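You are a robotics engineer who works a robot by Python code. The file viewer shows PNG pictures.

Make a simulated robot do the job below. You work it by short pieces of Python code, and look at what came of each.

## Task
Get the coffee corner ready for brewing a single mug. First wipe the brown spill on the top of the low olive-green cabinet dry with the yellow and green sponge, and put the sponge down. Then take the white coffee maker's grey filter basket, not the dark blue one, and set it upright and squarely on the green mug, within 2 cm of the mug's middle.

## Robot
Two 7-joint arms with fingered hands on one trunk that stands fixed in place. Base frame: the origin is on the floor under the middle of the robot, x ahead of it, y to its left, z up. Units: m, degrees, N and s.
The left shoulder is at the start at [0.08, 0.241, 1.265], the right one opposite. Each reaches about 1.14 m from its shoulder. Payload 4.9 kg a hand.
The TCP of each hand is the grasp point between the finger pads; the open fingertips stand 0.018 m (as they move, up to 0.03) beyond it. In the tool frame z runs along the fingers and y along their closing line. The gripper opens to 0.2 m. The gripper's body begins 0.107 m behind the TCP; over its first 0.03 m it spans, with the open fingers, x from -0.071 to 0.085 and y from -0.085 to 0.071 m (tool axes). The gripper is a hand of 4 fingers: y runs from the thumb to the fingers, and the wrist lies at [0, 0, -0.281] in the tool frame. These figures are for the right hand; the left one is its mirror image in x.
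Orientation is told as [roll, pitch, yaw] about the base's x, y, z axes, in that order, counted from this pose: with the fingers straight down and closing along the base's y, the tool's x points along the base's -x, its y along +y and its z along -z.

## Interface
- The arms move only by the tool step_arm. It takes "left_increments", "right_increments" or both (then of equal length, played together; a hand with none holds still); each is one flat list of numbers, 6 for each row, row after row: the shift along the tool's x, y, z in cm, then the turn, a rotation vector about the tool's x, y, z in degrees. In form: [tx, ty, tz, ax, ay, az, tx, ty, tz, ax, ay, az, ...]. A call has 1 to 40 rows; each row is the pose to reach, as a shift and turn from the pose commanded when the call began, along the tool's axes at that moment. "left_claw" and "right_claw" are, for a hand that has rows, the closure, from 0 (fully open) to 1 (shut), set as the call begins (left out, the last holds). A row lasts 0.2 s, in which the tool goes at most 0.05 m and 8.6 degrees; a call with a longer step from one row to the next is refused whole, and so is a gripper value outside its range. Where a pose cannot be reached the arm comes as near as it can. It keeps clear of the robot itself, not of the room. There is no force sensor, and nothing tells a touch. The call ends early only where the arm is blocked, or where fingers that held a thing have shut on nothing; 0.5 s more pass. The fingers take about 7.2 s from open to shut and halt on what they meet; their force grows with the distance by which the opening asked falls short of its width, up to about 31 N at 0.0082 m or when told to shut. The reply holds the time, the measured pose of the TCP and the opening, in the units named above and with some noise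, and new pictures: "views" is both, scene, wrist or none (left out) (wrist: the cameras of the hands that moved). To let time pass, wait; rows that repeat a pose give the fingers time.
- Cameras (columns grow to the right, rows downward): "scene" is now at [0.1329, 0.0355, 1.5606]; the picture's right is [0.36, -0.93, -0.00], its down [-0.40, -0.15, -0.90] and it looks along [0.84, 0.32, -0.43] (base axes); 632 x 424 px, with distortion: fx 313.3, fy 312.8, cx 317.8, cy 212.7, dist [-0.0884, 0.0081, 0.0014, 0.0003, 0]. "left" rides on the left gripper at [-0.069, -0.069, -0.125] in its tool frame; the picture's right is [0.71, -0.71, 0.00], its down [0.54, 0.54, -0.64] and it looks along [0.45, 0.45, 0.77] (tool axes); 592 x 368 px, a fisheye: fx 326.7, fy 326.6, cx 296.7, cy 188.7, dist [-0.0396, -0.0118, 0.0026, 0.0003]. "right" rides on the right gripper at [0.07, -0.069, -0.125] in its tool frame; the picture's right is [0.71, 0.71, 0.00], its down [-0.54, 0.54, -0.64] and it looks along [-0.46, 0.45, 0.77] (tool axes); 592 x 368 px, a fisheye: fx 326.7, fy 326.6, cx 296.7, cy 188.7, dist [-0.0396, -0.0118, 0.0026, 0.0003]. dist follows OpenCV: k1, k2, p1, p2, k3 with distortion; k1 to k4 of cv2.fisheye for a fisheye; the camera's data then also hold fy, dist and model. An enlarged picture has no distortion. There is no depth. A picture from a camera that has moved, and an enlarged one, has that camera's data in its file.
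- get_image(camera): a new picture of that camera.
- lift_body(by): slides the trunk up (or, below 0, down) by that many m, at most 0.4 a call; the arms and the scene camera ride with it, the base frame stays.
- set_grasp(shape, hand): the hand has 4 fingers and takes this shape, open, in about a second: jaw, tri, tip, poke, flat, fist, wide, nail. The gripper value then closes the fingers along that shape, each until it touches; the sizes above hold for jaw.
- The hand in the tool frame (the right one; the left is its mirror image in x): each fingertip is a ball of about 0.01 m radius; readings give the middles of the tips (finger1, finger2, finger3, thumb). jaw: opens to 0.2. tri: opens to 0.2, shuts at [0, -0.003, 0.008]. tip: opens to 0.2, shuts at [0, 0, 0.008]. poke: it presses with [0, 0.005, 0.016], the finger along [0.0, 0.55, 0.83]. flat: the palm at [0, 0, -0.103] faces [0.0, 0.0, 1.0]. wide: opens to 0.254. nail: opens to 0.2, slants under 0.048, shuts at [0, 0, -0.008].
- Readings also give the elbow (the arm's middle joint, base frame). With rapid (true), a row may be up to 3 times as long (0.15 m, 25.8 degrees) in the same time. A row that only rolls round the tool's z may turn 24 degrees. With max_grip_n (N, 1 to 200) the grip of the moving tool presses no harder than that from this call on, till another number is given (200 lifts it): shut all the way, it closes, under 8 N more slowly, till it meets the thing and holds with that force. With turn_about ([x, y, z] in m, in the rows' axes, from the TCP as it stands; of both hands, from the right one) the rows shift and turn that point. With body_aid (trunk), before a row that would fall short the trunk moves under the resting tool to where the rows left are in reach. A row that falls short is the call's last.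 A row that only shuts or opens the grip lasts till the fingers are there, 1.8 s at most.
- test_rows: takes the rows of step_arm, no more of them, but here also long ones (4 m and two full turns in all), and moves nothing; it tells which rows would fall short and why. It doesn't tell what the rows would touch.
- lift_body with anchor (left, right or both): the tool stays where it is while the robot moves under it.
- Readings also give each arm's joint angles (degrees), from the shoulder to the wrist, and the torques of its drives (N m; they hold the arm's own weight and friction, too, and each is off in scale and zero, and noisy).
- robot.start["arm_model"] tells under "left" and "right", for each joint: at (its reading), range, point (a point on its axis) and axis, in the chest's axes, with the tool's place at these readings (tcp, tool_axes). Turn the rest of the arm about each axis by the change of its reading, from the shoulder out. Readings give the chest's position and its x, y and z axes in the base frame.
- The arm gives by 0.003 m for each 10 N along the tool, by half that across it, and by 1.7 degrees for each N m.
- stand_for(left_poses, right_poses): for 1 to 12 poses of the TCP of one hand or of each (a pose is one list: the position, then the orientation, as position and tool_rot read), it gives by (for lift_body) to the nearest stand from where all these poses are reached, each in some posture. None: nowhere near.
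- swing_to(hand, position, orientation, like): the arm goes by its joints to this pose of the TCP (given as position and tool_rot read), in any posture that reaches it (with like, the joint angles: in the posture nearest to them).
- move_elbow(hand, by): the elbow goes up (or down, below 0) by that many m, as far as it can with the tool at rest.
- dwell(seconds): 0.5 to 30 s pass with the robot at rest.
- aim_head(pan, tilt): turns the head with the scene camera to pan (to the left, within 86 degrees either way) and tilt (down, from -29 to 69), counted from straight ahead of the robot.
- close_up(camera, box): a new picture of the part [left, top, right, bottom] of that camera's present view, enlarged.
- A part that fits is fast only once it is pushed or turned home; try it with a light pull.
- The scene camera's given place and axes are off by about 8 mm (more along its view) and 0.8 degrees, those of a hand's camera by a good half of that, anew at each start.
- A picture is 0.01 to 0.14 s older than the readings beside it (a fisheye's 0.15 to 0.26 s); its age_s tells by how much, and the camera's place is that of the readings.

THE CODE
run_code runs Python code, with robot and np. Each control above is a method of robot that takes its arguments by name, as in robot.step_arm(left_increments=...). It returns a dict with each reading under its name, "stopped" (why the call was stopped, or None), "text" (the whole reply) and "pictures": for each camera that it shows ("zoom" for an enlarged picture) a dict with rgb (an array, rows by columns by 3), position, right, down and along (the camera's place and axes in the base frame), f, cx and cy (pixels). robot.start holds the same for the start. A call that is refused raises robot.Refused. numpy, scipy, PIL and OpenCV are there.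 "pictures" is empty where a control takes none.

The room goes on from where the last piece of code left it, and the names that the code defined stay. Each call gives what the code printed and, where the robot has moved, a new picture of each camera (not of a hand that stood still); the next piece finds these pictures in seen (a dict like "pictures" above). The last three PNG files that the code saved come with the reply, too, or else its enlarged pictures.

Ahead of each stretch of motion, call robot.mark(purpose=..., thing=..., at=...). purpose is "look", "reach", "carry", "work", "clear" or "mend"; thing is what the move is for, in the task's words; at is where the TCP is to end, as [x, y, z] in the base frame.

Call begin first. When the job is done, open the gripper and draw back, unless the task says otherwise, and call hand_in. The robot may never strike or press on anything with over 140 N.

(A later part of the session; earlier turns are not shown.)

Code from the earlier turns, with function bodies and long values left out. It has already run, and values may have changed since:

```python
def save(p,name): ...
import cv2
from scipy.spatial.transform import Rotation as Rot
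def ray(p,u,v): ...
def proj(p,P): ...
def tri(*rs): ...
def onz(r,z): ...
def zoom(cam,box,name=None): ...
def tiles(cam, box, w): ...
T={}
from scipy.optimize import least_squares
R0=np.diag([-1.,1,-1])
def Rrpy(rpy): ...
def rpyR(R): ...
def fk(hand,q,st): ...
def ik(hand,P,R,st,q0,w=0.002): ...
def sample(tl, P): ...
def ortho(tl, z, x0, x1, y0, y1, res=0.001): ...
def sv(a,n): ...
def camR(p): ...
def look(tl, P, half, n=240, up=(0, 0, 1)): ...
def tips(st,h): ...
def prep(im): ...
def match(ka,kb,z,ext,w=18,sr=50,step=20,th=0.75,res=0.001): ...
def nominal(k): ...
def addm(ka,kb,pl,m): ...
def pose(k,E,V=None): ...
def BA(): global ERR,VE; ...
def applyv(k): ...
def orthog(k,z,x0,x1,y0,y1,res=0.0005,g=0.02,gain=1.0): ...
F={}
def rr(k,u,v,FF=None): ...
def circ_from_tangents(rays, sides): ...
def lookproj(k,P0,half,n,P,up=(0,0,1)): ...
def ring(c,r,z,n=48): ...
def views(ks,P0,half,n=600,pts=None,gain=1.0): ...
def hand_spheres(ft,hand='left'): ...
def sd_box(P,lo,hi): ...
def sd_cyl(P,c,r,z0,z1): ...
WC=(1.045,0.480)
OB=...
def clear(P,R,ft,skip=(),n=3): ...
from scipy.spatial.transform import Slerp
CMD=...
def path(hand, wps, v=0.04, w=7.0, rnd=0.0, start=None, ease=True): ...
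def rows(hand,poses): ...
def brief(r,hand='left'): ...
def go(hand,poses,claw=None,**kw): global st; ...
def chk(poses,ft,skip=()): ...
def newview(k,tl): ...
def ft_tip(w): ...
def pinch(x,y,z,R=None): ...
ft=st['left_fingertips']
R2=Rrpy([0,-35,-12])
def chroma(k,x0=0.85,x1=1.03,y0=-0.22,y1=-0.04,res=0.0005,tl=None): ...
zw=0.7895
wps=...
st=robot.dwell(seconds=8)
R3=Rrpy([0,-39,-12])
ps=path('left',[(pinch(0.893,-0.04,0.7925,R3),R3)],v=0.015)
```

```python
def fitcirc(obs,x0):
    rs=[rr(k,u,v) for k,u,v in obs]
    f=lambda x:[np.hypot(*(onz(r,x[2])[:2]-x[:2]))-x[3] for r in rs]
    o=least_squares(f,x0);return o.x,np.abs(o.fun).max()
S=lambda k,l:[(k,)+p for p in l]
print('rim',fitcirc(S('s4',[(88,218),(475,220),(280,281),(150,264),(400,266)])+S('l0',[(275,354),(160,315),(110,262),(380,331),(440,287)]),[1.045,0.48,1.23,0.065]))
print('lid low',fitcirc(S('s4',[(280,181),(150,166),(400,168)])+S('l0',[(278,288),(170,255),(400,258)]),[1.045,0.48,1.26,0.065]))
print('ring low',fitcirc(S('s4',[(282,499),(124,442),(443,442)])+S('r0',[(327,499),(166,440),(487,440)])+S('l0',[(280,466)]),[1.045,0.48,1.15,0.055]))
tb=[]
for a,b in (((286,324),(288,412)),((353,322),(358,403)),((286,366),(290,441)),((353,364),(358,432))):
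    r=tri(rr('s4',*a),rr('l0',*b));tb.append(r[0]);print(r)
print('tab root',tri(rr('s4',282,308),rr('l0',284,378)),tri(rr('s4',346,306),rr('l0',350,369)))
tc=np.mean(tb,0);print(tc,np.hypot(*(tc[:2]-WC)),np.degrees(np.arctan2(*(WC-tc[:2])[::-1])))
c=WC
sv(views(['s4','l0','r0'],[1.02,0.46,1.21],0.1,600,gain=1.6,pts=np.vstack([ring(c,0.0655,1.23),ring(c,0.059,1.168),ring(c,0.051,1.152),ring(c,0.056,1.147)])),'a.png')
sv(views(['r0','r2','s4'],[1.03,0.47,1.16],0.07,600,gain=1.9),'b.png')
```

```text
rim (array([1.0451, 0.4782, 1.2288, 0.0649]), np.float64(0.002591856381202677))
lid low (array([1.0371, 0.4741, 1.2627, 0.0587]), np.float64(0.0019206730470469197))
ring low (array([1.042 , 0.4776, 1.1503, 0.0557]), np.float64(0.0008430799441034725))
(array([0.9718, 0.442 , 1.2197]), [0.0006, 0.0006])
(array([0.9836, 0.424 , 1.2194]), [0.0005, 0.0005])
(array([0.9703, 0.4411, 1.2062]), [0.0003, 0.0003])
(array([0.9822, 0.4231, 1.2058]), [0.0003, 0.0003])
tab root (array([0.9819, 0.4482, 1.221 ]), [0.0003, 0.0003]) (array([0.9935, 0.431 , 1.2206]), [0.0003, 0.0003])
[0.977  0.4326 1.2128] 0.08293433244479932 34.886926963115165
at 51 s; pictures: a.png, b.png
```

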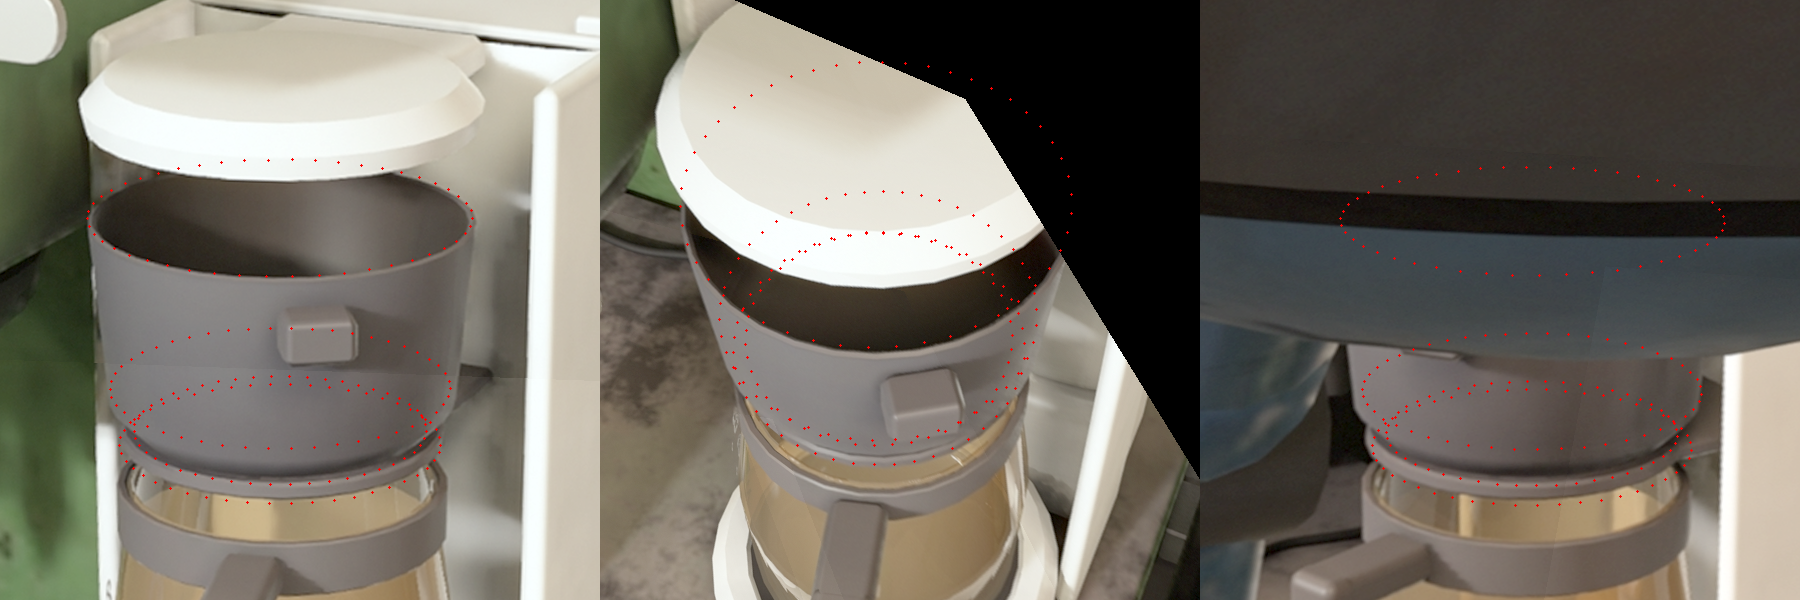

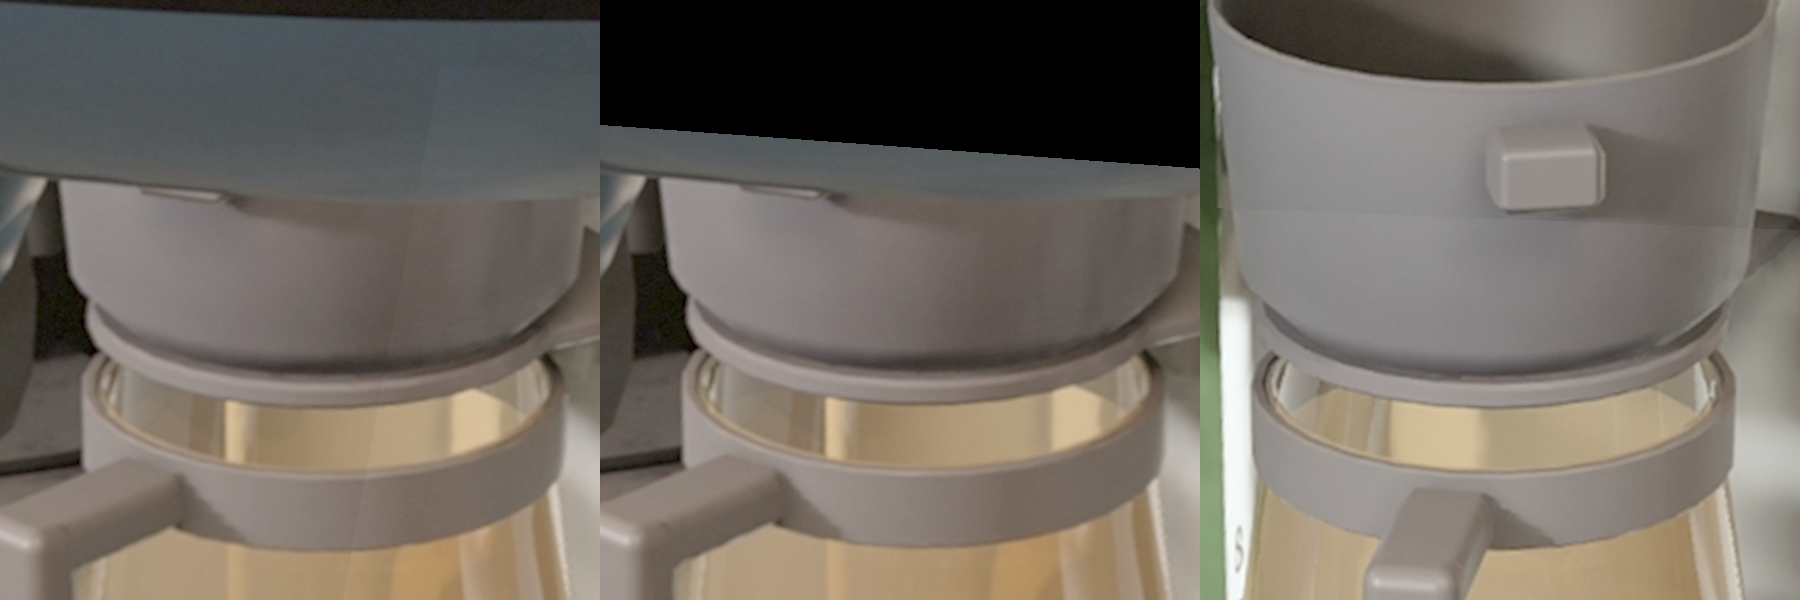

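```python
BC=np.array([1.044,0.478,1.213]);az=34.
def Rh(az,roll=0,pitch=0): return Rot.from_euler('z',az,degrees=True).as_matrix()@Rot.from_euler('y',-90-pitch,degrees=True).as_matrix()@R0@Rot.from_euler('z',roll,degrees=True).as_matrix()
def ft_jaw(w): r=w/2+0.01;return [[-r,0,.008],[0,r,.008],[r,0,.008],[0,-r,.008]]
OB['sponge']=lambda P:sd_box(P,[0.855,-0.10,0.778],[0.94,0.015,0.811])
for roll in (0,90):
    Rb=Rh(az,roll);print('roll',roll,'cam',Rb@[-0.069,-0.069,-0.125])
    Pb=BC-Rb[:,2]*0.083;Rm=Rh(15,roll);Pm=np.array([1.027,-0.012,0.932])-Rm[:,2]*0.083
    Pret=CMD['left'][0]+[-0.10,0.0,0.09]
    way=[(Pret,R3),(np.array([0.77,0.18,1.12]),Slerp([0,1],Rot.from_matrix([R3,Rb]))(0.6).as_matrix()),(Pb-Rb[:,2]*0.12,Rb),(Pb,Rb),(Pb+[-0.12,-0.06,0.02],Rb),(Pm+[-0.04,0,0.28],Rm),(Pm,Rm)]
    ps=path('left',way,v=0.1,w=20,ease=False);q=np.array(st['left_joint angles'])
    for P,R in ps:
        q,e,a=ik('left',P,R,st,q,w=0.01);print(P,q.round(),round(e,3),fk('left',q,st)[2][3])
    print(robot.test_rows(left_increments=rows('left',ps))['text'])
    q=np.array([5,45,0,90,30,-50,60+roll])
    for P,R in way[2:]:
        q,e,a=ik('left',P,R,st,q,w=0.002);print('down',q.round(),round(e,3),fk('left',q,st)[2][3])
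```

```text
roll 0 cam [-0.065  -0.1271  0.069 ]
[ 0.8173 -0.0391  0.8622] [-63.  96. 121.  95. -50. -37.  17.] 0.0 [ 0.315  -0.1427  1.2898]
[0.7853 0.0004 0.9298] [-70.  99. 115. 108. -43. -38.  13.] 0.0 [ 0.2661 -0.1666  1.3125]
[0.7797 0.0663 0.9996] [-74.  97. 108. 117. -34. -37.  12.] 0.0 [ 0.2371 -0.1798  1.303 ]
[0.7741 0.1321 1.0693] [-76.  94. 102. 123. -27. -36.  12.] 0.0 [ 0.2235 -0.1859  1.2867]
[0.782  0.2009 1.1305] [-74.  91.  97. 125. -21. -33.  12.] 0.0 [ 0.2394 -0.181   1.2611]
[0.8257 0.2773 1.169 ] [-66.  85.  93. 119. -14. -29.  14.] 0.0 [ 0.2979 -0.1516  1.2206]
[0.8695 0.3537 1.2075] [-57.  80.  89. 111.  -7. -21.  16.] 0.0 [ 0.3566 -0.1064  1.1848]
[0.9441 0.4106 1.213 ] [-45.  80.  86.  97.  -5. -18.  16.] 0.0 [ 0.4217 -0.0421  1.1851]
[0.9234 0.4057 1.2216] [-47.  81.  86. 101.  -6. -20.  16.] 0.0 [ 0.4108 -0.056   1.19  ]
[0.8576 0.3527 1.232 ] [-58.  81.  87. 113.  -7. -22.  15.] 0.0 [ 0.3514 -0.1126  1.1952]
[0.8697 0.2575 1.2271] [-65.  82.  88. 111.  -8. -18.  16.] 0.0 [ 0.3067 -0.1436  1.1983]
[0.8819 0.1623 1.2222] [-70.  82.  89. 107.  -8. -13.  16.] 0.0 [ 0.2693 -0.1641  1.2028]
[0.894  0.0671 1.2172] [-74.  83.  89. 101.  -9.  -7.  16.] 0.0 [ 0.2425 -0.1764  1.208 ]
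[ 0.9061 -0.0281  1.2123] [-76.  84.  90.  93.  -9.  -2.  15.] 0.0 [ 0.2282 -0.1823  1.2135]
[ 0.9196 -0.0335  1.1223] [-74.  74.  90.  87.  -4.   2.  20.] 0.0 [ 0.2378 -0.1631  1.138 ]
[ 0.9332 -0.0335  1.0271] [-71.  64.  88.  79.  -0.   7.  26.] 0.0 [ 0.2498 -0.1293  1.0683]
[ 0.9468 -0.0335  0.932 ] [-66.  56.  84.  67.   2.  15.  33.] 0.0 [ 0.2695 -0.0849  1.0146]
every row is in reach
left fingertips at the last pose, as now bent (base frame): [[0.931, -0.037, 1.079], [0.934, 0.035, 0.934], [0.932, -0.037, 0.787], [0.97, -0.098, 0.933]]
down [ -8.  33.   6. 109. -44. -59. 112.] 0.0 [0.3584 0.2038 0.911 ]
down [ -2.  43.   8.  90. -42. -49. 115.] 0.0 [0.4146 0.2316 0.9623]
down [ -7.  34.   6. 113. -42. -62. 109.] 0.0 [0.3598 0.2073 0.9118]
down [-28.  42.  -5.  92. -55. -63. 129.] 0.0 [0.3681 0.0806 0.9557]
down [-23.  33. -12.  67. -76. -50. 168.] 0.0 [0.3303 0.1224 0.9074]
roll 90 cam [-0.065  -0.1271 -0.069 ]
[ 0.8173 -0.0391  0.8622] [-63.  96. 121.  95. -50. -37.  17.] 0.0 [ 0.315  -0.1427  1.2898]
[0.7853 0.0004 0.9298] [-70. 101. 115. 106. -55. -34.  14.] 0.0 [ 0.2697 -0.163   1.326 ]
[0.7797 0.0663 0.9996] [-74. 101. 108. 111. -63. -29.  10.] 0.0 [ 0.2409 -0.1744  1.3321]
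[0.7741 0.1321 1.0693] [-77.  97. 100. 116. -66. -26.   3.] 0.0 [ 0.2215 -0.1844  1.3116]
[0.782  0.2009 1.1305] [-75.  89.  91. 119. -61. -26.  -7.] 0.0 [ 0.232  -0.1835  1.2481]
[0.8257 0.2773 1.169 ] [-66.  75.  83. 115. -51. -28. -17.] 0.0 [ 0.2909 -0.1423  1.1523]
[0.8695 0.3537 1.2075] [-54.  63.  73. 110. -38. -28. -26.] 0.0 [ 0.3493 -0.0624  1.0657]
[0.9441 0.4106 1.213 ] [-41.  64.  69.  97. -35. -25. -27.] 0.0 [0.4124 0.0001 1.0769]
[0.9234 0.4057 1.2216] [-43.  63.  69. 101. -34. -27. -28.] 0.0 [ 0.4024 -0.0092  1.0715]
[0.8576 0.3527 1.232 ] [-53.  61.  71. 113. -36. -31. -28.] 0.0 [ 0.3479 -0.0576  1.0568]
[0.8697 0.2575 1.2271] [-61.  63.  73. 111. -41. -27. -25.] 0.0 [ 0.3084 -0.0977  1.0713]
[0.8819 0.1623 1.2222] [-68.  67.  75. 107. -47. -21. -22.] 0.0 [ 0.2731 -0.1314  1.0963]
[0.894  0.0671 1.2172] [-73.  73.  80. 101. -54. -14. -20.] 0.0 [ 0.2449 -0.1594  1.1354]
[ 0.9061 -0.0281  1.2123] [-76.  81.  87.  93. -59.  -4. -22.] 0.0 [ 0.2281 -0.1799  1.195 ]
[ 0.9196 -0.0335  1.1223] [-74.  76.  92.  87. -56.   3. -20.] 0.0 [ 0.2391 -0.1667  1.1522]
[ 0.9332 -0.0335  1.0271] [-71.  72.  98.  79. -54.  11. -19.] 0.0 [ 0.2584 -0.1463  1.1147]
[ 0.9468 -0.0335  0.932 ] [-65.  67. 102.  67. -51.  21. -21.] 0.0 [ 0.2884 -0.1156  1.0811]
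every row is in reach
left fingertips at the last pose, as now bent (base frame): [[0.969, -0.178, 0.933], [0.952, -0.032, 1.002], [0.894, 0.104, 0.933], [0.952, -0.031, 0.864]]
down [ 47.  67. -77. 109. -19. -90.  71.] 0.0 [0.3915 0.5155 1.0945]
down [ 44.  70. -74.  90. -16. -75.  75.] 0.0 [0.4113 0.5076 1.1221]
down [ 49.  68. -77. 113. -17. -92.  70.] 0.0 [0.384  0.5276 1.1014]
down [ 11.  72. -77.  92. -19. -92.  77.] 0.0 [0.507  0.2797 1.1298]
down [  6.  58. -88.  67. -32. -78. 101.] 0.0 [0.4624 0.237  1.0266]
at 51 s; pictures: scene
```

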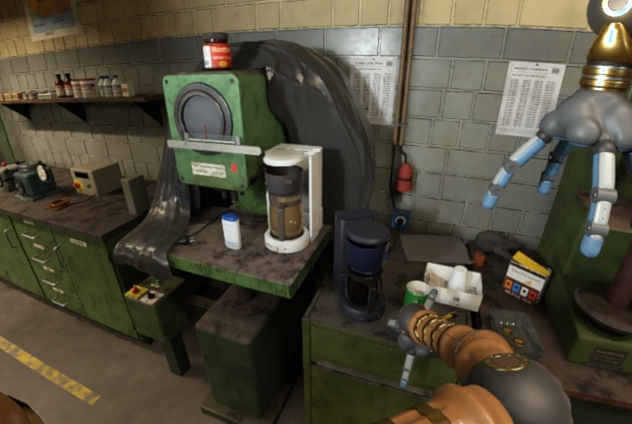

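```python
Rb=Rh(az,90);Pb=BC-Rb[:,2]*0.083
Rret=Rrpy([0,-52,-4]);Pret=np.array([0.75,-0.01,0.93])
ps=path('left',[(CMD['left'][0]+[-0.015,0.003,0.035],R3,0.025),(Pret,Rret)],rnd=0.8);chk(ps,ft_tip(0.118))
qa,e,a=ik('left',Pret,Rret,st,st['left_joint angles'],w=0.01)
Ppb=Pb-Rb[:,2]*0.17
qb,e,a=ik('left',Ppb,Rb,st,[-8,33,6,109,-44,-59,22]);print(qa,qb,Ppb,rpyR(Rb))
for a in np.linspace(0,1,11):
    P,R,J=fk('left',qa+(qb-qa)*a,st);print(P,J[3],clear(P,R,ft_tip(0.118),n=2),clear(P,R,ft_jaw(0.2),n=1))
```

```text
8 rows [('sponge', -0.0051), ('cab', 0.0094), ('bluehandle', 0.0254), ('mug', 0.0294), ('blue', 0.0512)]
[-80.034   89.8743 111.3706 115.2742 -27.2196 -40.1562  16.3869] [-10.6453  30.0545   5.0922 115.868  -46.3281 -63.1549  22.0964] [0.8343 0.3365 1.213 ] [ 90.   0. -56.]
[ 0.7501 -0.01    0.93  ] [ 0.1949 -0.195   1.2447] [('bluehandle', 0.1112), ('sponge', 0.1424)] [('bluehandle', 0.0974)]
[0.8119 0.1027 1.0041] [ 0.2475 -0.174   1.2055] [('blue', 0.06), ('bluehandle', 0.0725)] [('blue', 0.0427)]
[0.8453 0.2001 1.082 ] [ 0.2942 -0.1444  1.1671] [('blue', 0.0388), ('bluehandle', 0.0674)] [('blue', 0.0498)]
[0.8578 0.2763 1.1569] [ 0.3333 -0.1075  1.1293] [('blue', 0.0407), ('table', 0.0878)] [('blue', 0.0155)]
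[0.8578 0.329  1.2222] [ 0.3637 -0.0652  1.0923] [('blue', 0.0961), ('press', 0.1062)] [('blue', 0.0682)]
[0.8522 0.3597 1.2725] [ 0.3844 -0.0194  1.0561] [('press', 0.0807), ('whead', 0.136)] [('press', 0.0711)]
[0.8461 0.3722 1.3036] [0.3949 0.0281 1.0207] [('press', 0.0836), ('whead', 0.1413)] [('press', 0.0894)]
[0.8422 0.3716 1.313 ] [0.395  0.0754 0.9865] [('press', 0.0957), ('whead', 0.1402)] [('press', 0.1042)]
[0.8405 0.363  1.3   ] [0.3847 0.1202 0.9538] [('press', 0.1066), ('chandle', 0.1412)] [('press', 0.109)]
[0.8389 0.3504 1.2657] [0.3645 0.1607 0.9231] [('press', 0.1211), ('chandle', 0.1276)] [('chandle', 0.1159)]
[0.8343 0.3365 1.213 ] [0.3355 0.1949 0.8949] [('blue', 0.1088), ('chandle', 0.1264)] [('blue', 0.1135)]
at 51 s; pictures: none, as the robot has not moved
```

```python
Rret=Rrpy([0,-54,-4]);Pret=np.array([0.73,0.02,0.99])
ps=path('left',[(CMD['left'][0]+[-0.012,0.002,0.035],R3,0.025),(Pret,Rret)],rnd=0.8)
robot.mark(purpose='clear',thing='yellow and green sponge',at=list(map(float,Pret)))
go('left',ps)
qa=np.array(st['left_joint angles'])
cl=[clear(*fk('left',qa+(qb-qa)*a,st)[:2],ft_tip(0.118),n=1)[0] for a in np.linspace(0,1,21)];print(min(cl,key=lambda a:a[1]))
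if not st['stopped'] and min(c[1] for c in cl)>0.06:
    robot.mark(purpose='reach',thing='grey filter basket',at=list(map(float,Pb)))
    st=robot.swing_to(hand='left',position=list(map(float,Ppb)),orientation=list(map(float,rpyR(Rb))),like=list(map(float,qb)));brief(st);CMD['left']=(Ppb,Rb)
```

```text
t 54.6 stopped None
  position [0.7282, 0.0211, 0.9893]
  tool_rot [0.2, -53.6, -4.2]
  grip_width 0.119
  fingertips [[-0.1458, 0.0003, -0.0128], [-0.0004, 0.0689, 0.0078], [0.1452, 0.0004, -0.0137], [0.0, -0.0695, 0.0079]]
  joint angles [-86.2, 73.5, 94.7, 124.4, -33.7, -57.4, 37.5]
  joint torques [0.49, 22.63, -15.34, 6.45, 1.28, 1.07, 0.03]
  elbow [0.1482, -0.1841, 1.1297]
  chest [0.0057, -0.0034, 1.2597]
  cmd [0.73 0.02 0.99] [ -0. -54.  -4.]
('blue', 0.0831)
Traceback (most recent call last):
  File "code38", line 10, in <module>
    st=robot.swing_to(hand='left',position=list(map(float,Ppb)),orientation=list(map(float,rpyR(Rb))),like=list(map(float,qb)));brief(st);CMD['left']=(Ppb,Rb)
Refused: it found no way there; nothing moved
at 55 s; pictures: scene, left
```

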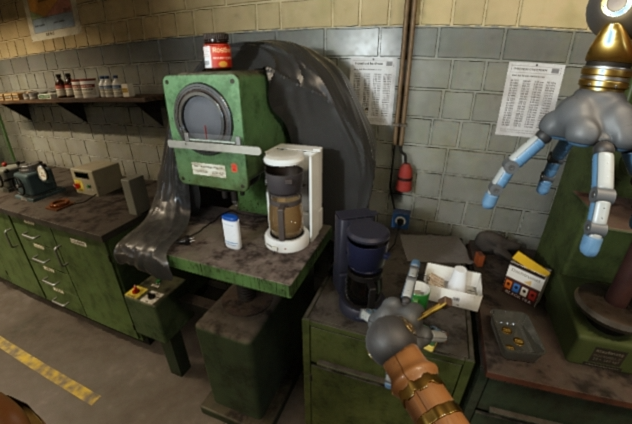

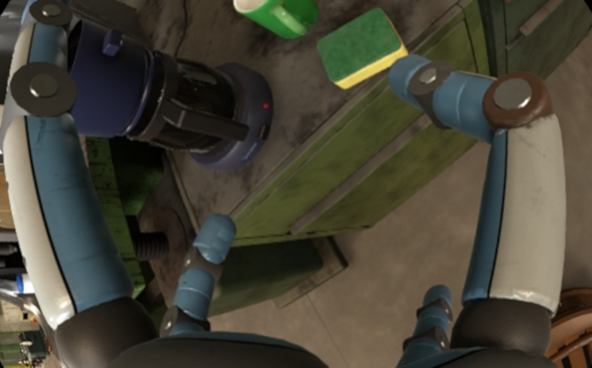

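```python
newview('l9',[zoom('left',b) for b in ([200,0,420,12],[150,0,450,260],[60,0,230,170])])
newview('r9',[zoom('right',b) for b in ([185,55,285,155],[205,130,285,210])])
ps=path('left',[(np.array([0.775,0.17,1.15]),Slerp([0,1],Rot.from_matrix([Rret,Rb]))(0.55).as_matrix()),(Ppb,Rb),(Pb-Rb[:,2]*0.06,Rb,0.022)],v=0.04,w=5.5,rnd=1.5)
for i,(P,R) in enumerate(ps): print(i,clear(P,R,ft_jaw(max(0.05,0.2-0.0055*i)),n=2))
print(robot.test_rows(left_increments=rows('left',ps))['text'])
sv(np.hstack([chroma(k) for k in ('r0','r9','l9')]),'a.png')
sv(np.hstack([orthog(k,0.8745,0.95,1.1,-0.09,0.06,res=0.0003,g=0.01) for k in ('r9','l9','s4')]),'b.png')
```

```text
0 [('bluehandle', 0.1185), ('blue', 0.1457)]
1 [('bluehandle', 0.1222), ('blue', 0.1402)]
2 [('bluehandle', 0.1322), ('blue', 0.1328)]
3 [('blue', 0.1265), ('bluehandle', 0.1402)]
4 [('blue', 0.1213), ('bluehandle', 0.1411)]
5 [('blue', 0.1175), ('bluehandle', 0.1433)]
6 [('blue', 0.1151), ('bluehandle', 0.1369)]
7 [('blue', 0.1143), ('bluehandle', 0.1304)]
8 [('blue', 0.1148), ('bluehandle', 0.1286)]
9 [('blue', 0.1145), ('bluehandle', 0.1303)]
10 [('blue', 0.1111), ('bluehandle', 0.1353)]
11 [('blue', 0.1018), ('bluehandle', 0.1434)]
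12 [('blue', 0.097), ('bluehandle', 0.151)]
13 [('blue', 0.0979), ('bluehandle', 0.1639)]
14 [('blue', 0.1045), ('bluehandle', 0.1792)]
15 [('blue', 0.1158), ('chandle', 0.1663)]
16 [('blue', 0.1209), ('chandle', 0.1505)]
17 [('blue', 0.1227), ('chandle', 0.1266)]
18 [('chandle', 0.1049), ('blue', 0.1132)]
19 [('chandle', 0.0849), ('blue', 0.1017)]
20 [('chandle', 0.066), ('blue', 0.0912)]
21 [('chandle', 0.0486), ('whead', 0.0787)]
22 [('chandle', 0.0377), ('whead', 0.0629)]
23 [('chandle', 0.0345), ('whead', 0.0555)]
every row is in reach
left fingertips at the last pose, as now bent (base frame): [[0.993, 0.27, 1.214], [0.929, 0.403, 1.283], [0.83, 0.512, 1.213], [0.929, 0.403, 1.145]]
at 55 s; pictures: scene, a.png, b.png
```

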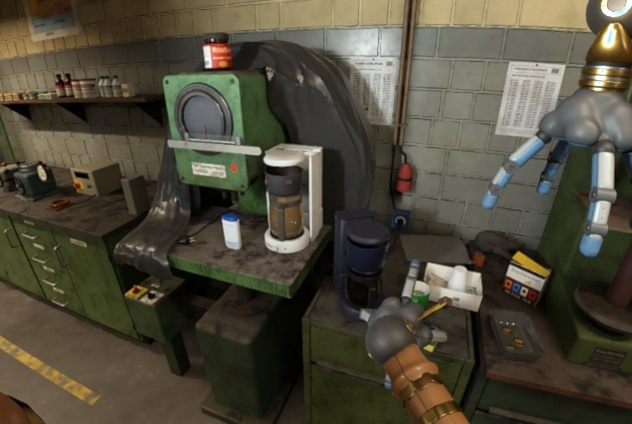

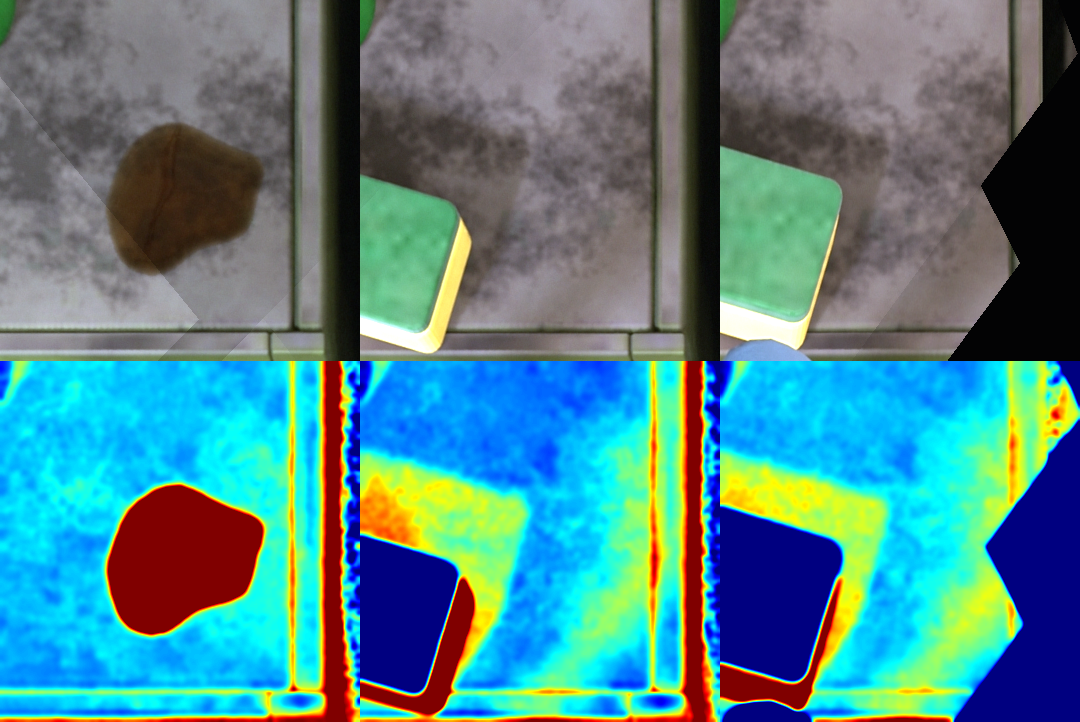

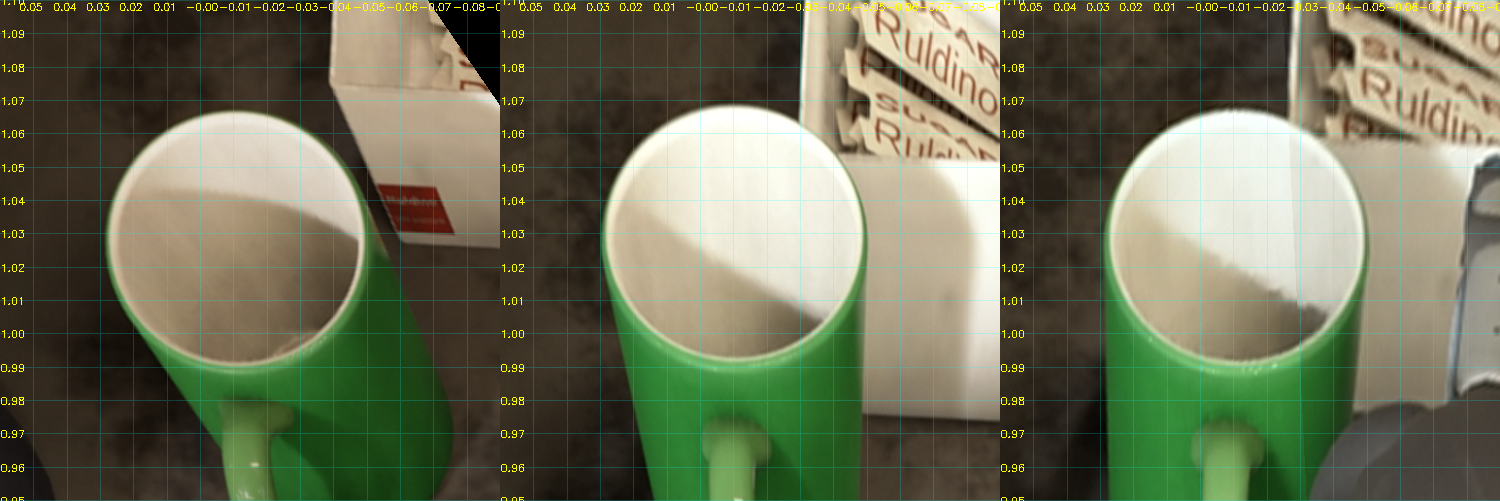

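```python
robot.mark(purpose='reach',thing='grey filter basket',at=list(map(float,Pb)))
st=robot.set_grasp(shape='jaw',hand='left')
go('left',ps,claw=0.77,max_grip_n=24)
newview('l10',[zoom('left',b) for b in ([180,0,420,200],[200,0,380,110])])
newview('s10',[zoom('scene',b) for b in ([245,145,335,205],)])
sv(views(['l10','s10'],[1.02,0.46,1.21],0.1,750,gain=1.6),'a.png')
```

```text
t 60.7 stopped None
  position [0.9233, 0.3982, 1.2135]
  tool_rot [89.9, 0.0, -56.0]
  grip_width 0.0454
  fingertips [[-0.0328, 0.0001, 0.0086], [-0.0005, 0.0333, 0.0079], [0.0331, 0.0, 0.0083], [0.0005, -0.0333, 0.0082]]
  joint angles [-39.5, 53.9, 58.2, 102.1, -41.2, -33.2, -11.0]
  joint torques [-0.08, 26.64, -12.62, 11.7, 0.4, 2.06, -0.06]
  elbow [0.3909, 0.0287, 1.0128]
  chest [0.0058, -0.0005, 1.2609]
  cmd [0.9254 0.398  1.213 ] [ 90.  -0. -56.]
at 61 s; pictures: scene, left, a.png
```

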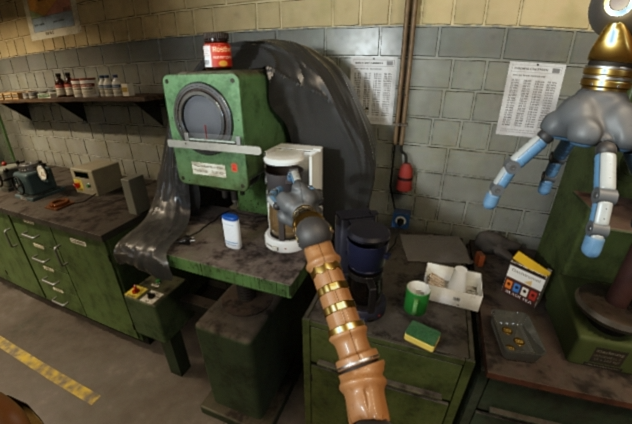

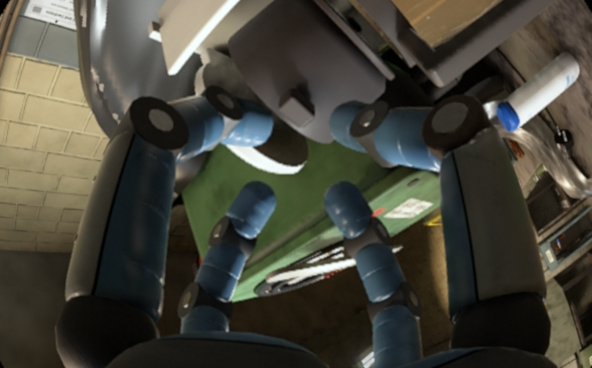

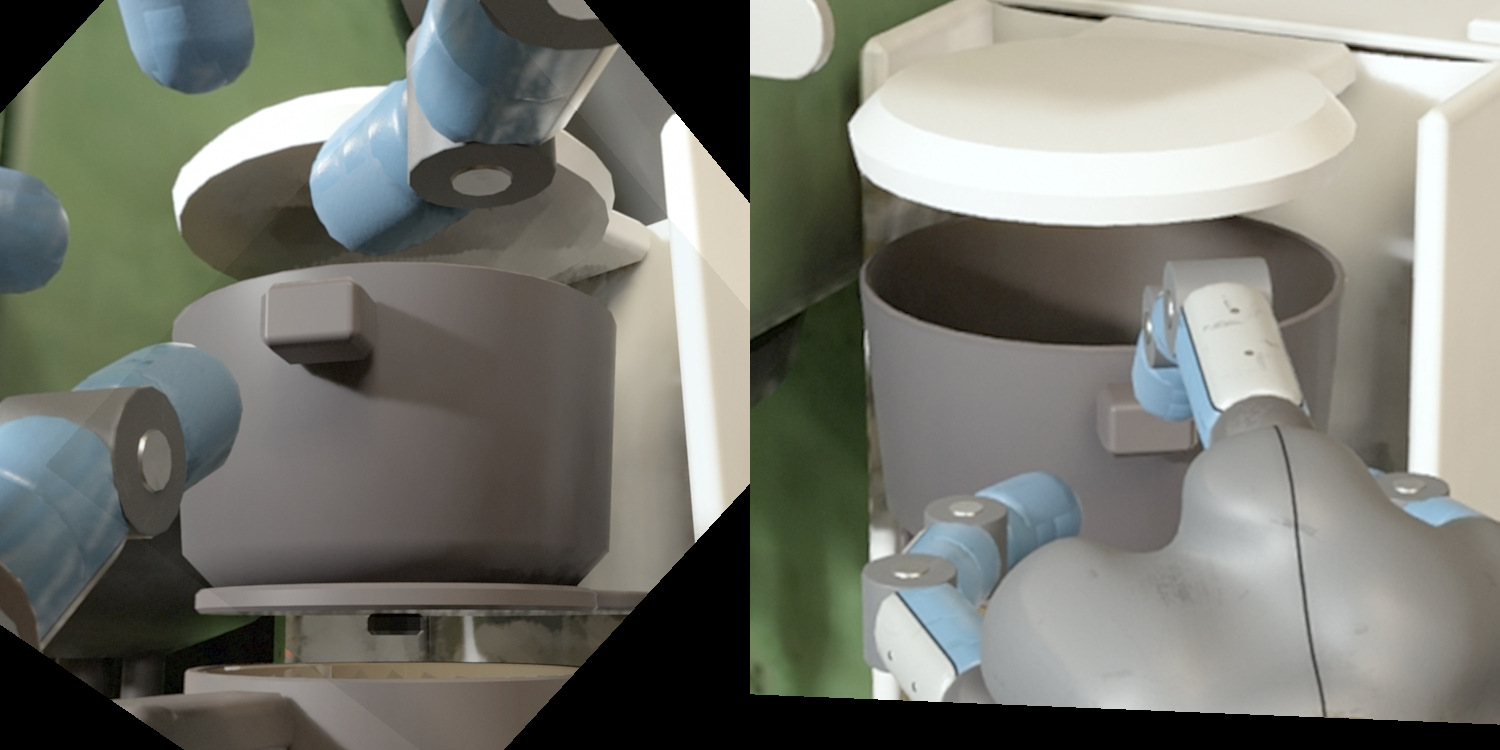

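```python
F10=dict(F)
views(['s4','l0','r0'],[1.02,0.46,1.21],0.1,600)
tb=[]
for a,b,c in (((286,324),(288,412),(269,285)),((353,322),(358,403),(353,280)),((286,366),(290,441),(268,345)),((353,364),(358,432),(353,339))):
    r=tri(rr('s4',*a),rr('l0',*b),rr('l10',*c,FF=F10));tb.append(r[0]);print(r)
tc=np.mean(tb,0);print(tc)
cc,res=circ_from_tangents([rr('s4',88,218),rr('s4',475,220),rr('l10',172,328,F10),rr('l10',617,320,F10),rr('l0',81,205)],[1,-1,1,-1,1]);print(cc,res)
def onvert(r,c):
    o,d=r;t=((np.array(c[:2])-o[:2])@d[:2])/(d[:2]@d[:2]);P=o+d*t;return P[2].round(4),np.linalg.norm(P[:2]-c[:2]).round(4)
for n,uv in (('spout bottom',(395,635)),('spout side',(368,625)),('ring top',(196,594)),('ring bottom',(196,611)),('basket bottom',(212,587)),('basket bottom r',(578,587)),('chamfer',(182,553)),('chamfer r',(609,549)),('rim',(172,326)),('rim r',(616,318)),('lid under',(180,232))):
    print(n,onvert(rr('l10',*uv,FF=F10),cc))
print('az',np.degrees(np.arctan2(*(cc[:2]-tc[:2])[::-1])),np.linalg.norm(cc[:2]-tc[:2]))
Pn=np.array(st['left_position']);Rn=Rrpy(st['left_tool_rot'])
print('tab face in tool',Rn.T@(tc-Pn),'centre',Rn.T@(np.r_[cc[:2],tc[2]]-Pn))
# check fingertip projection in the hand camera
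row=[]
for P in tips(st,'left'):
    im,f=look(T['l10'],P,0.03);im=im.copy();cv2.circle(im,(120,120),40,(255,0,0),1);row.append(im)
row2=[]
for P in tips(st,'left'):
    im,f=look(T['s10'],P,0.03);im=im.copy();cv2.circle(im,(120,120),40,(255,0,0),1);row2.append(im)
sv(np.vstack([np.hstack(row),np.hstack(row2)]),'a.png')
```

```text
(array([0.9726, 0.4421, 1.2193]), [0.0003, 0.001, 0.0007])
(array([0.984 , 0.4244, 1.2188]), [0.0008, 0.0003, 0.0006])
(array([0.9719, 0.4414, 1.2051]), [0.0005, 0.0011, 0.001])
(array([0.9829, 0.4235, 1.2049]), [0.0007, 0.0003, 0.0004])
[0.9779 0.4329 1.2121]
[1.0429 0.478  0.0653] [-0.0005  0.0002 -0.     -0.0002  0.0005]
spout bottom (np.float64(1.1428), np.float64(0.0002))
spout side (np.float64(1.1455), np.float64(0.0077))
ring top (np.float64(1.1536), np.float64(0.0551))
ring bottom (np.float64(1.1491), np.float64(0.0549))
basket bottom (np.float64(1.1555), np.float64(0.0509))
basket bottom r (np.float64(1.1554), np.float64(0.0503))
chamfer (np.float64(1.1644), np.float64(0.0594))
chamfer r (np.float64(1.1653), np.float64(0.059))
rim (np.float64(1.2282), np.float64(0.0653))
rim r (np.float64(1.2299), np.float64(0.0648))
lid under (np.float64(1.2572), np.float64(0.0645))
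az 34.76515081077999 0.07916885244498124
tab face in tool [-0.0018 -0.0013  0.0646] centre [-0.0007 -0.0012  0.1438]
at 61 s; pictures: a.png
```

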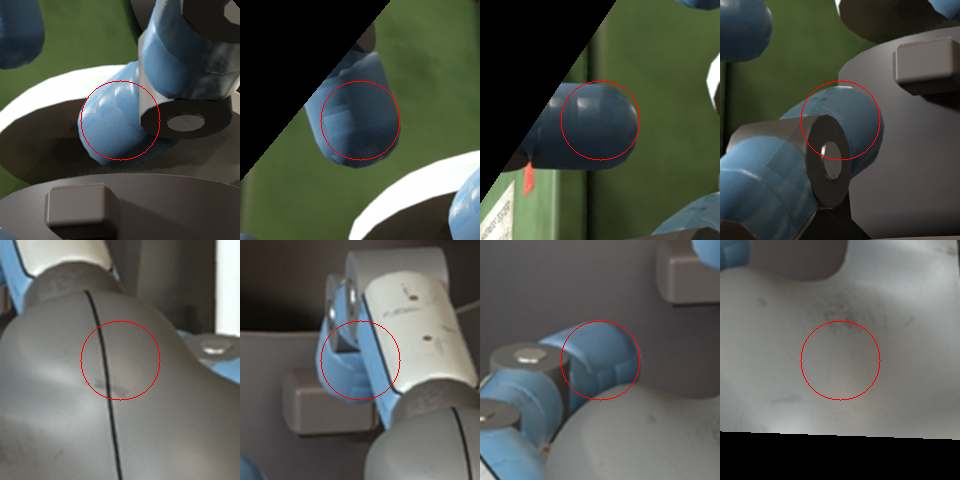

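```python
BC=np.array([1.0429,0.478,1.2121]);az=34.6
Rb=Rh(az,90,4);print(Rb[:,2])
u=np.array([np.cos(np.radians(az)),np.sin(np.radians(az)),0])
Pb=BC-u*0.074-Rb[:,2]*0.008
off=CMD['left'][0]-np.array(st['left_position']);print(off)
ps=path('left',[(Pb+off,Rb)],v=0.014);chk(ps,ft_jaw(0.04),skip=('whead',))
robot.mark(purpose='reach',thing='grey filter basket',at=list(map(float,Pb)))
go('left',ps,claw=0.81)
print(Pb)
for P in tips(st,'left'): print((BC-P)@u,(P-BC)@np.cross([0,0,1],u),P[2]-BC[2])
newview('l11',[zoom('left',b) for b in ([180,20,420,260],)])
sv(views(['l11'],[1.0,0.45,1.2],0.07,750,gain=1.6),'a.png')
```

```text
[0.8211 0.5665 0.0698]
[ 0.0021 -0.0002 -0.0005]
7 rows [('chandle', 0.0086), ('carafe', 0.0133), ('press', 0.054), ('blue', 0.0628), ('wbase', 0.133)]
t 63.0 stopped None
  position [0.9745, 0.4313, 1.2118]
  tool_rot [93.9, -0.1, -55.5]
  grip_width 0.0377
  fingertips [[-0.0281, 0.0003, 0.008], [-0.0001, 0.0285, 0.0076], [0.0288, -0.0001, 0.0075], [0.0007, -0.0295, 0.0076]]
  joint angles [-32.6, 55.9, 57.0, 91.2, -41.7, -23.6, -8.6]
  joint torques [0.28, 29.34, -12.59, 12.21, 0.34, 1.97, -0.08]
  elbow [0.419, 0.0653, 1.0274]
  chest [0.006, -0.0004, 1.2609]
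  cmd [0.9776 0.4313 1.211 ] [ 94.   -0.  -55.4]
[0.9754 0.4314 1.2115]
0.07490881406680877 -0.02771229327630152 0.0005924700514410297
0.07717696070591266 0.0003407222656587545 0.028651048593948403
0.0752811416580947 0.029187600688266622 6.0080170175114134e-05
0.07323085986395413 0.001032840232631224 -0.029215947706748624
at 63 s; pictures: scene, left, a.png
```

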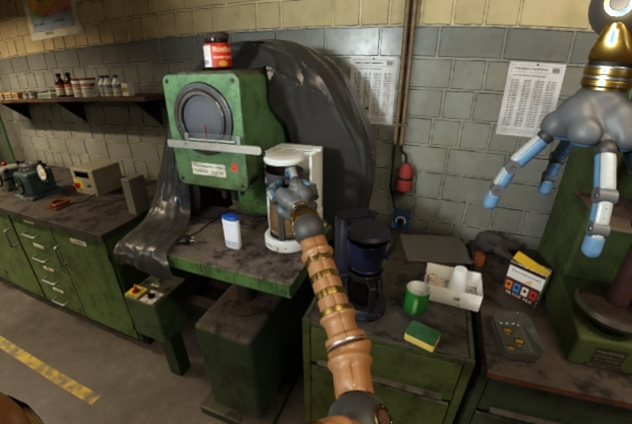

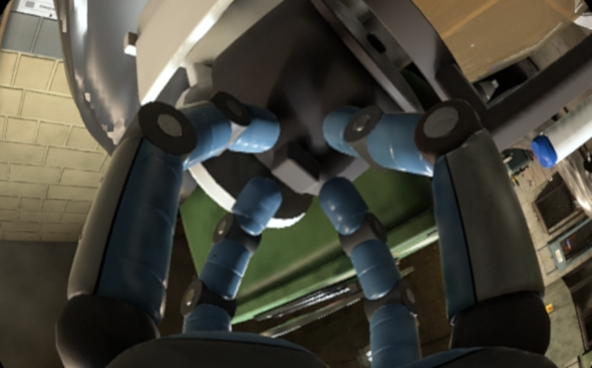

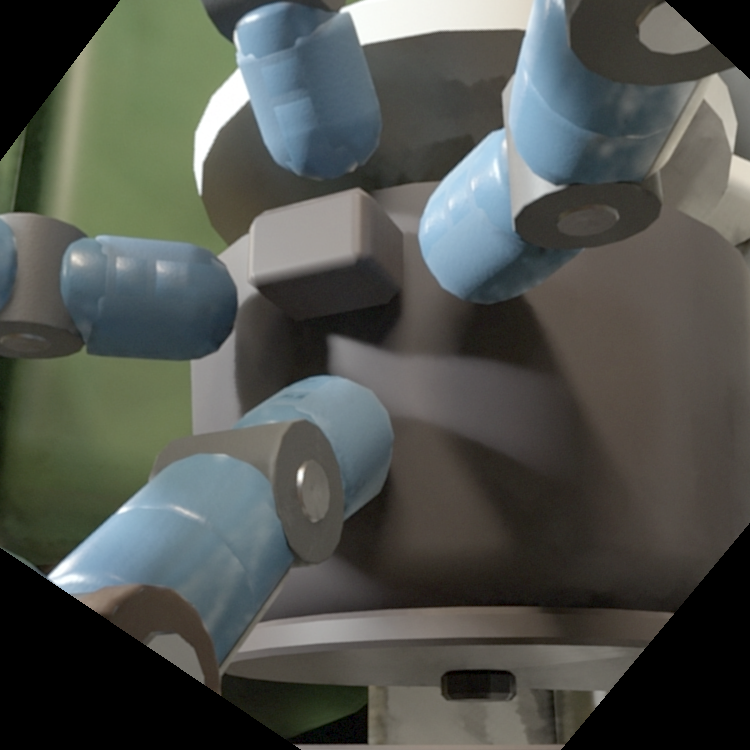

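```python
F11=dict(F)
views(['s4','l0'],[1.02,0.46,1.21],0.1,600)
for a,b,c in (((286,324),(288,412),(254,222)),((353,322),(358,403),(357,192)),((286,366),(290,441),(252,281)),((353,364),(358,432),(359,256))):
    r=tri(rr('s4',*a),rr('l0',*b),rr('l11',*c,FF=F11));print(r,(BC-r[0])@u)
go('left',[(CMD['left'][0]+u*0.0015,Rb)]*1+[(CMD['left'][0]+u*0.0015,Rb)]*4,claw=1.0,max_grip_n=20)
newview('l12',[zoom('left',b) for b in ([180,20,420,260],)])
sv(views(['l11','l12'],[1.0,0.45,1.2],0.07,750,gain=1.6),'a.png')
```

```text
(array([0.9712, 0.4419, 1.2201]), [0.0007, 0.0005, 0.0003]) 0.079503849004328
(array([0.9823, 0.4239, 1.2201]), [0.0009, 0.0006, 0.0009]) 0.08063352558855753
(array([0.9699, 0.4405, 1.2071]), [0.0006, 0.0006, 0.0009]) 0.08135198349268748
(array([0.9811, 0.4227, 1.2068]), [0.0006, 0.0006, 0.0003]) 0.08229977225295766
t 64.4 stopped None
  position [0.9763, 0.431, 1.2121]
  tool_rot [93.9, -0.1, -55.5]
  grip_width 0.0136
  fingertips [[-0.019, 0.001, 0.0079], [0.0, 0.0162, 0.0078], [0.0185, -0.0002, 0.0083], [-0.0001, -0.0133, 0.0074]]
  joint angles [-32.4, 56.0, 57.0, 90.9, -41.7, -23.6, -8.6]
  joint torques [0.57, 29.56, -12.41, 11.81, 0.3, 1.9, -0.1]
  elbow [0.4212, 0.0625, 1.0309]
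  chest [0.006, -0.0004, 1.2609]
  cmd [0.9788 0.4321 1.211 ] [ 94.    0.  -55.4]
at 64 s; pictures: scene, left, a.png
```

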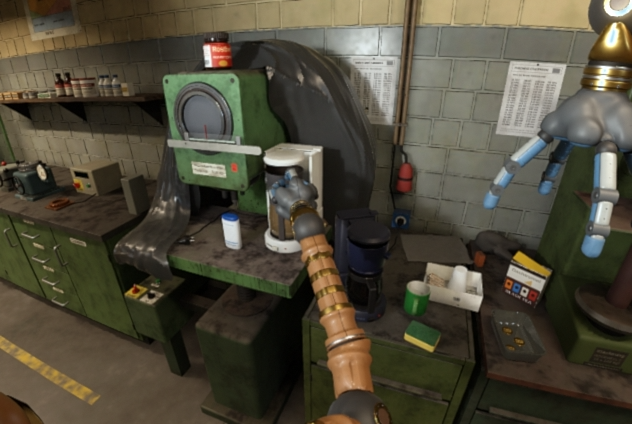

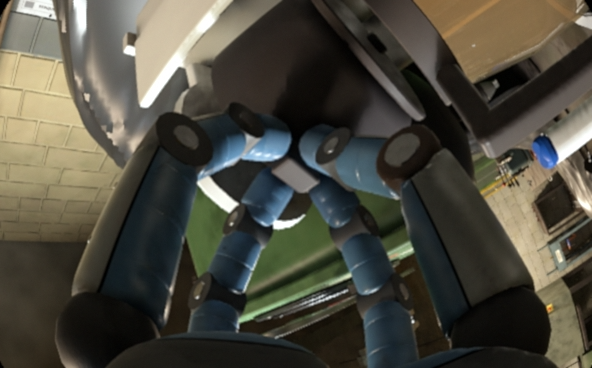

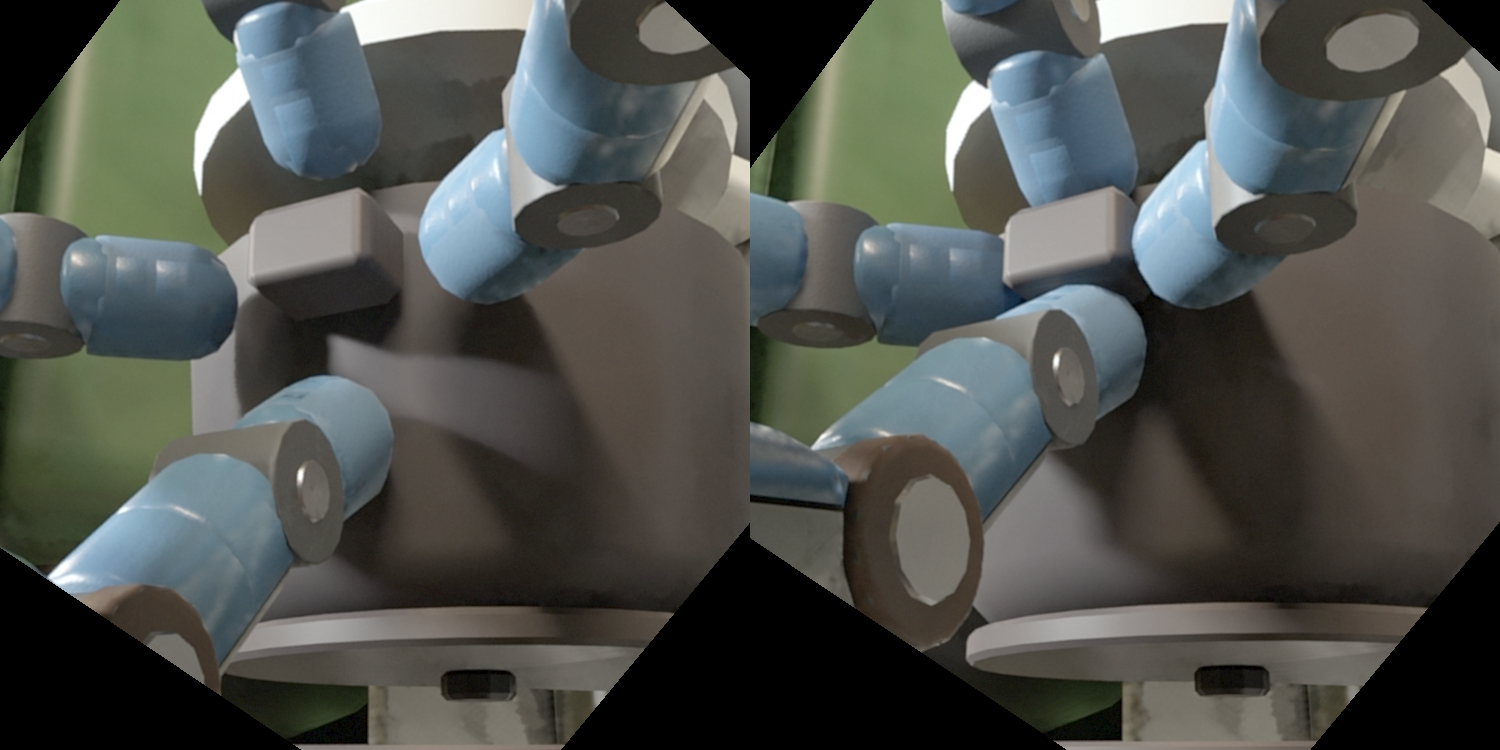

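```python
robot.mark(purpose='carry',thing='grey filter basket',at=[0.948,-0.03,0.933])
go('left',path('left',[(CMD['left'][0]+[0,0,0.021],Rb)],v=0.007))
newview('l13',[zoom('left',b) for b in ([180,0,440,240],)])
newview('s13',[zoom('scene',b) for b in ([245,145,335,205],)])
sv(views(['l13','s13'],[1.02,0.46,1.21],0.1,750,gain=1.6),'a.png')
```

```text
t 65.7 stopped None
  position [0.9756, 0.4323, 1.2324]
  tool_rot [93.8, 0.0, -55.4]
  grip_width 0.0138
  fingertips [[-0.019, 0.001, 0.0079], [0.0, 0.0162, 0.0078], [0.0185, -0.0002, 0.0083], [0.0007, -0.0124, 0.007]]
  joint angles [-32.2, 57.8, 56.6, 91.4, -41.4, -25.1, -10.6]
  joint torques [0.25, 30.67, -13.15, 11.83, 0.25, 2.36, -0.06]
  elbow [0.4283, 0.0649, 1.0424]
  chest [0.0062, -0.0003, 1.2612]
  cmd [0.9788 0.4321 1.232 ] [ 94.   -0.  -55.4]
at 66 s; pictures: scene, left, a.png
```

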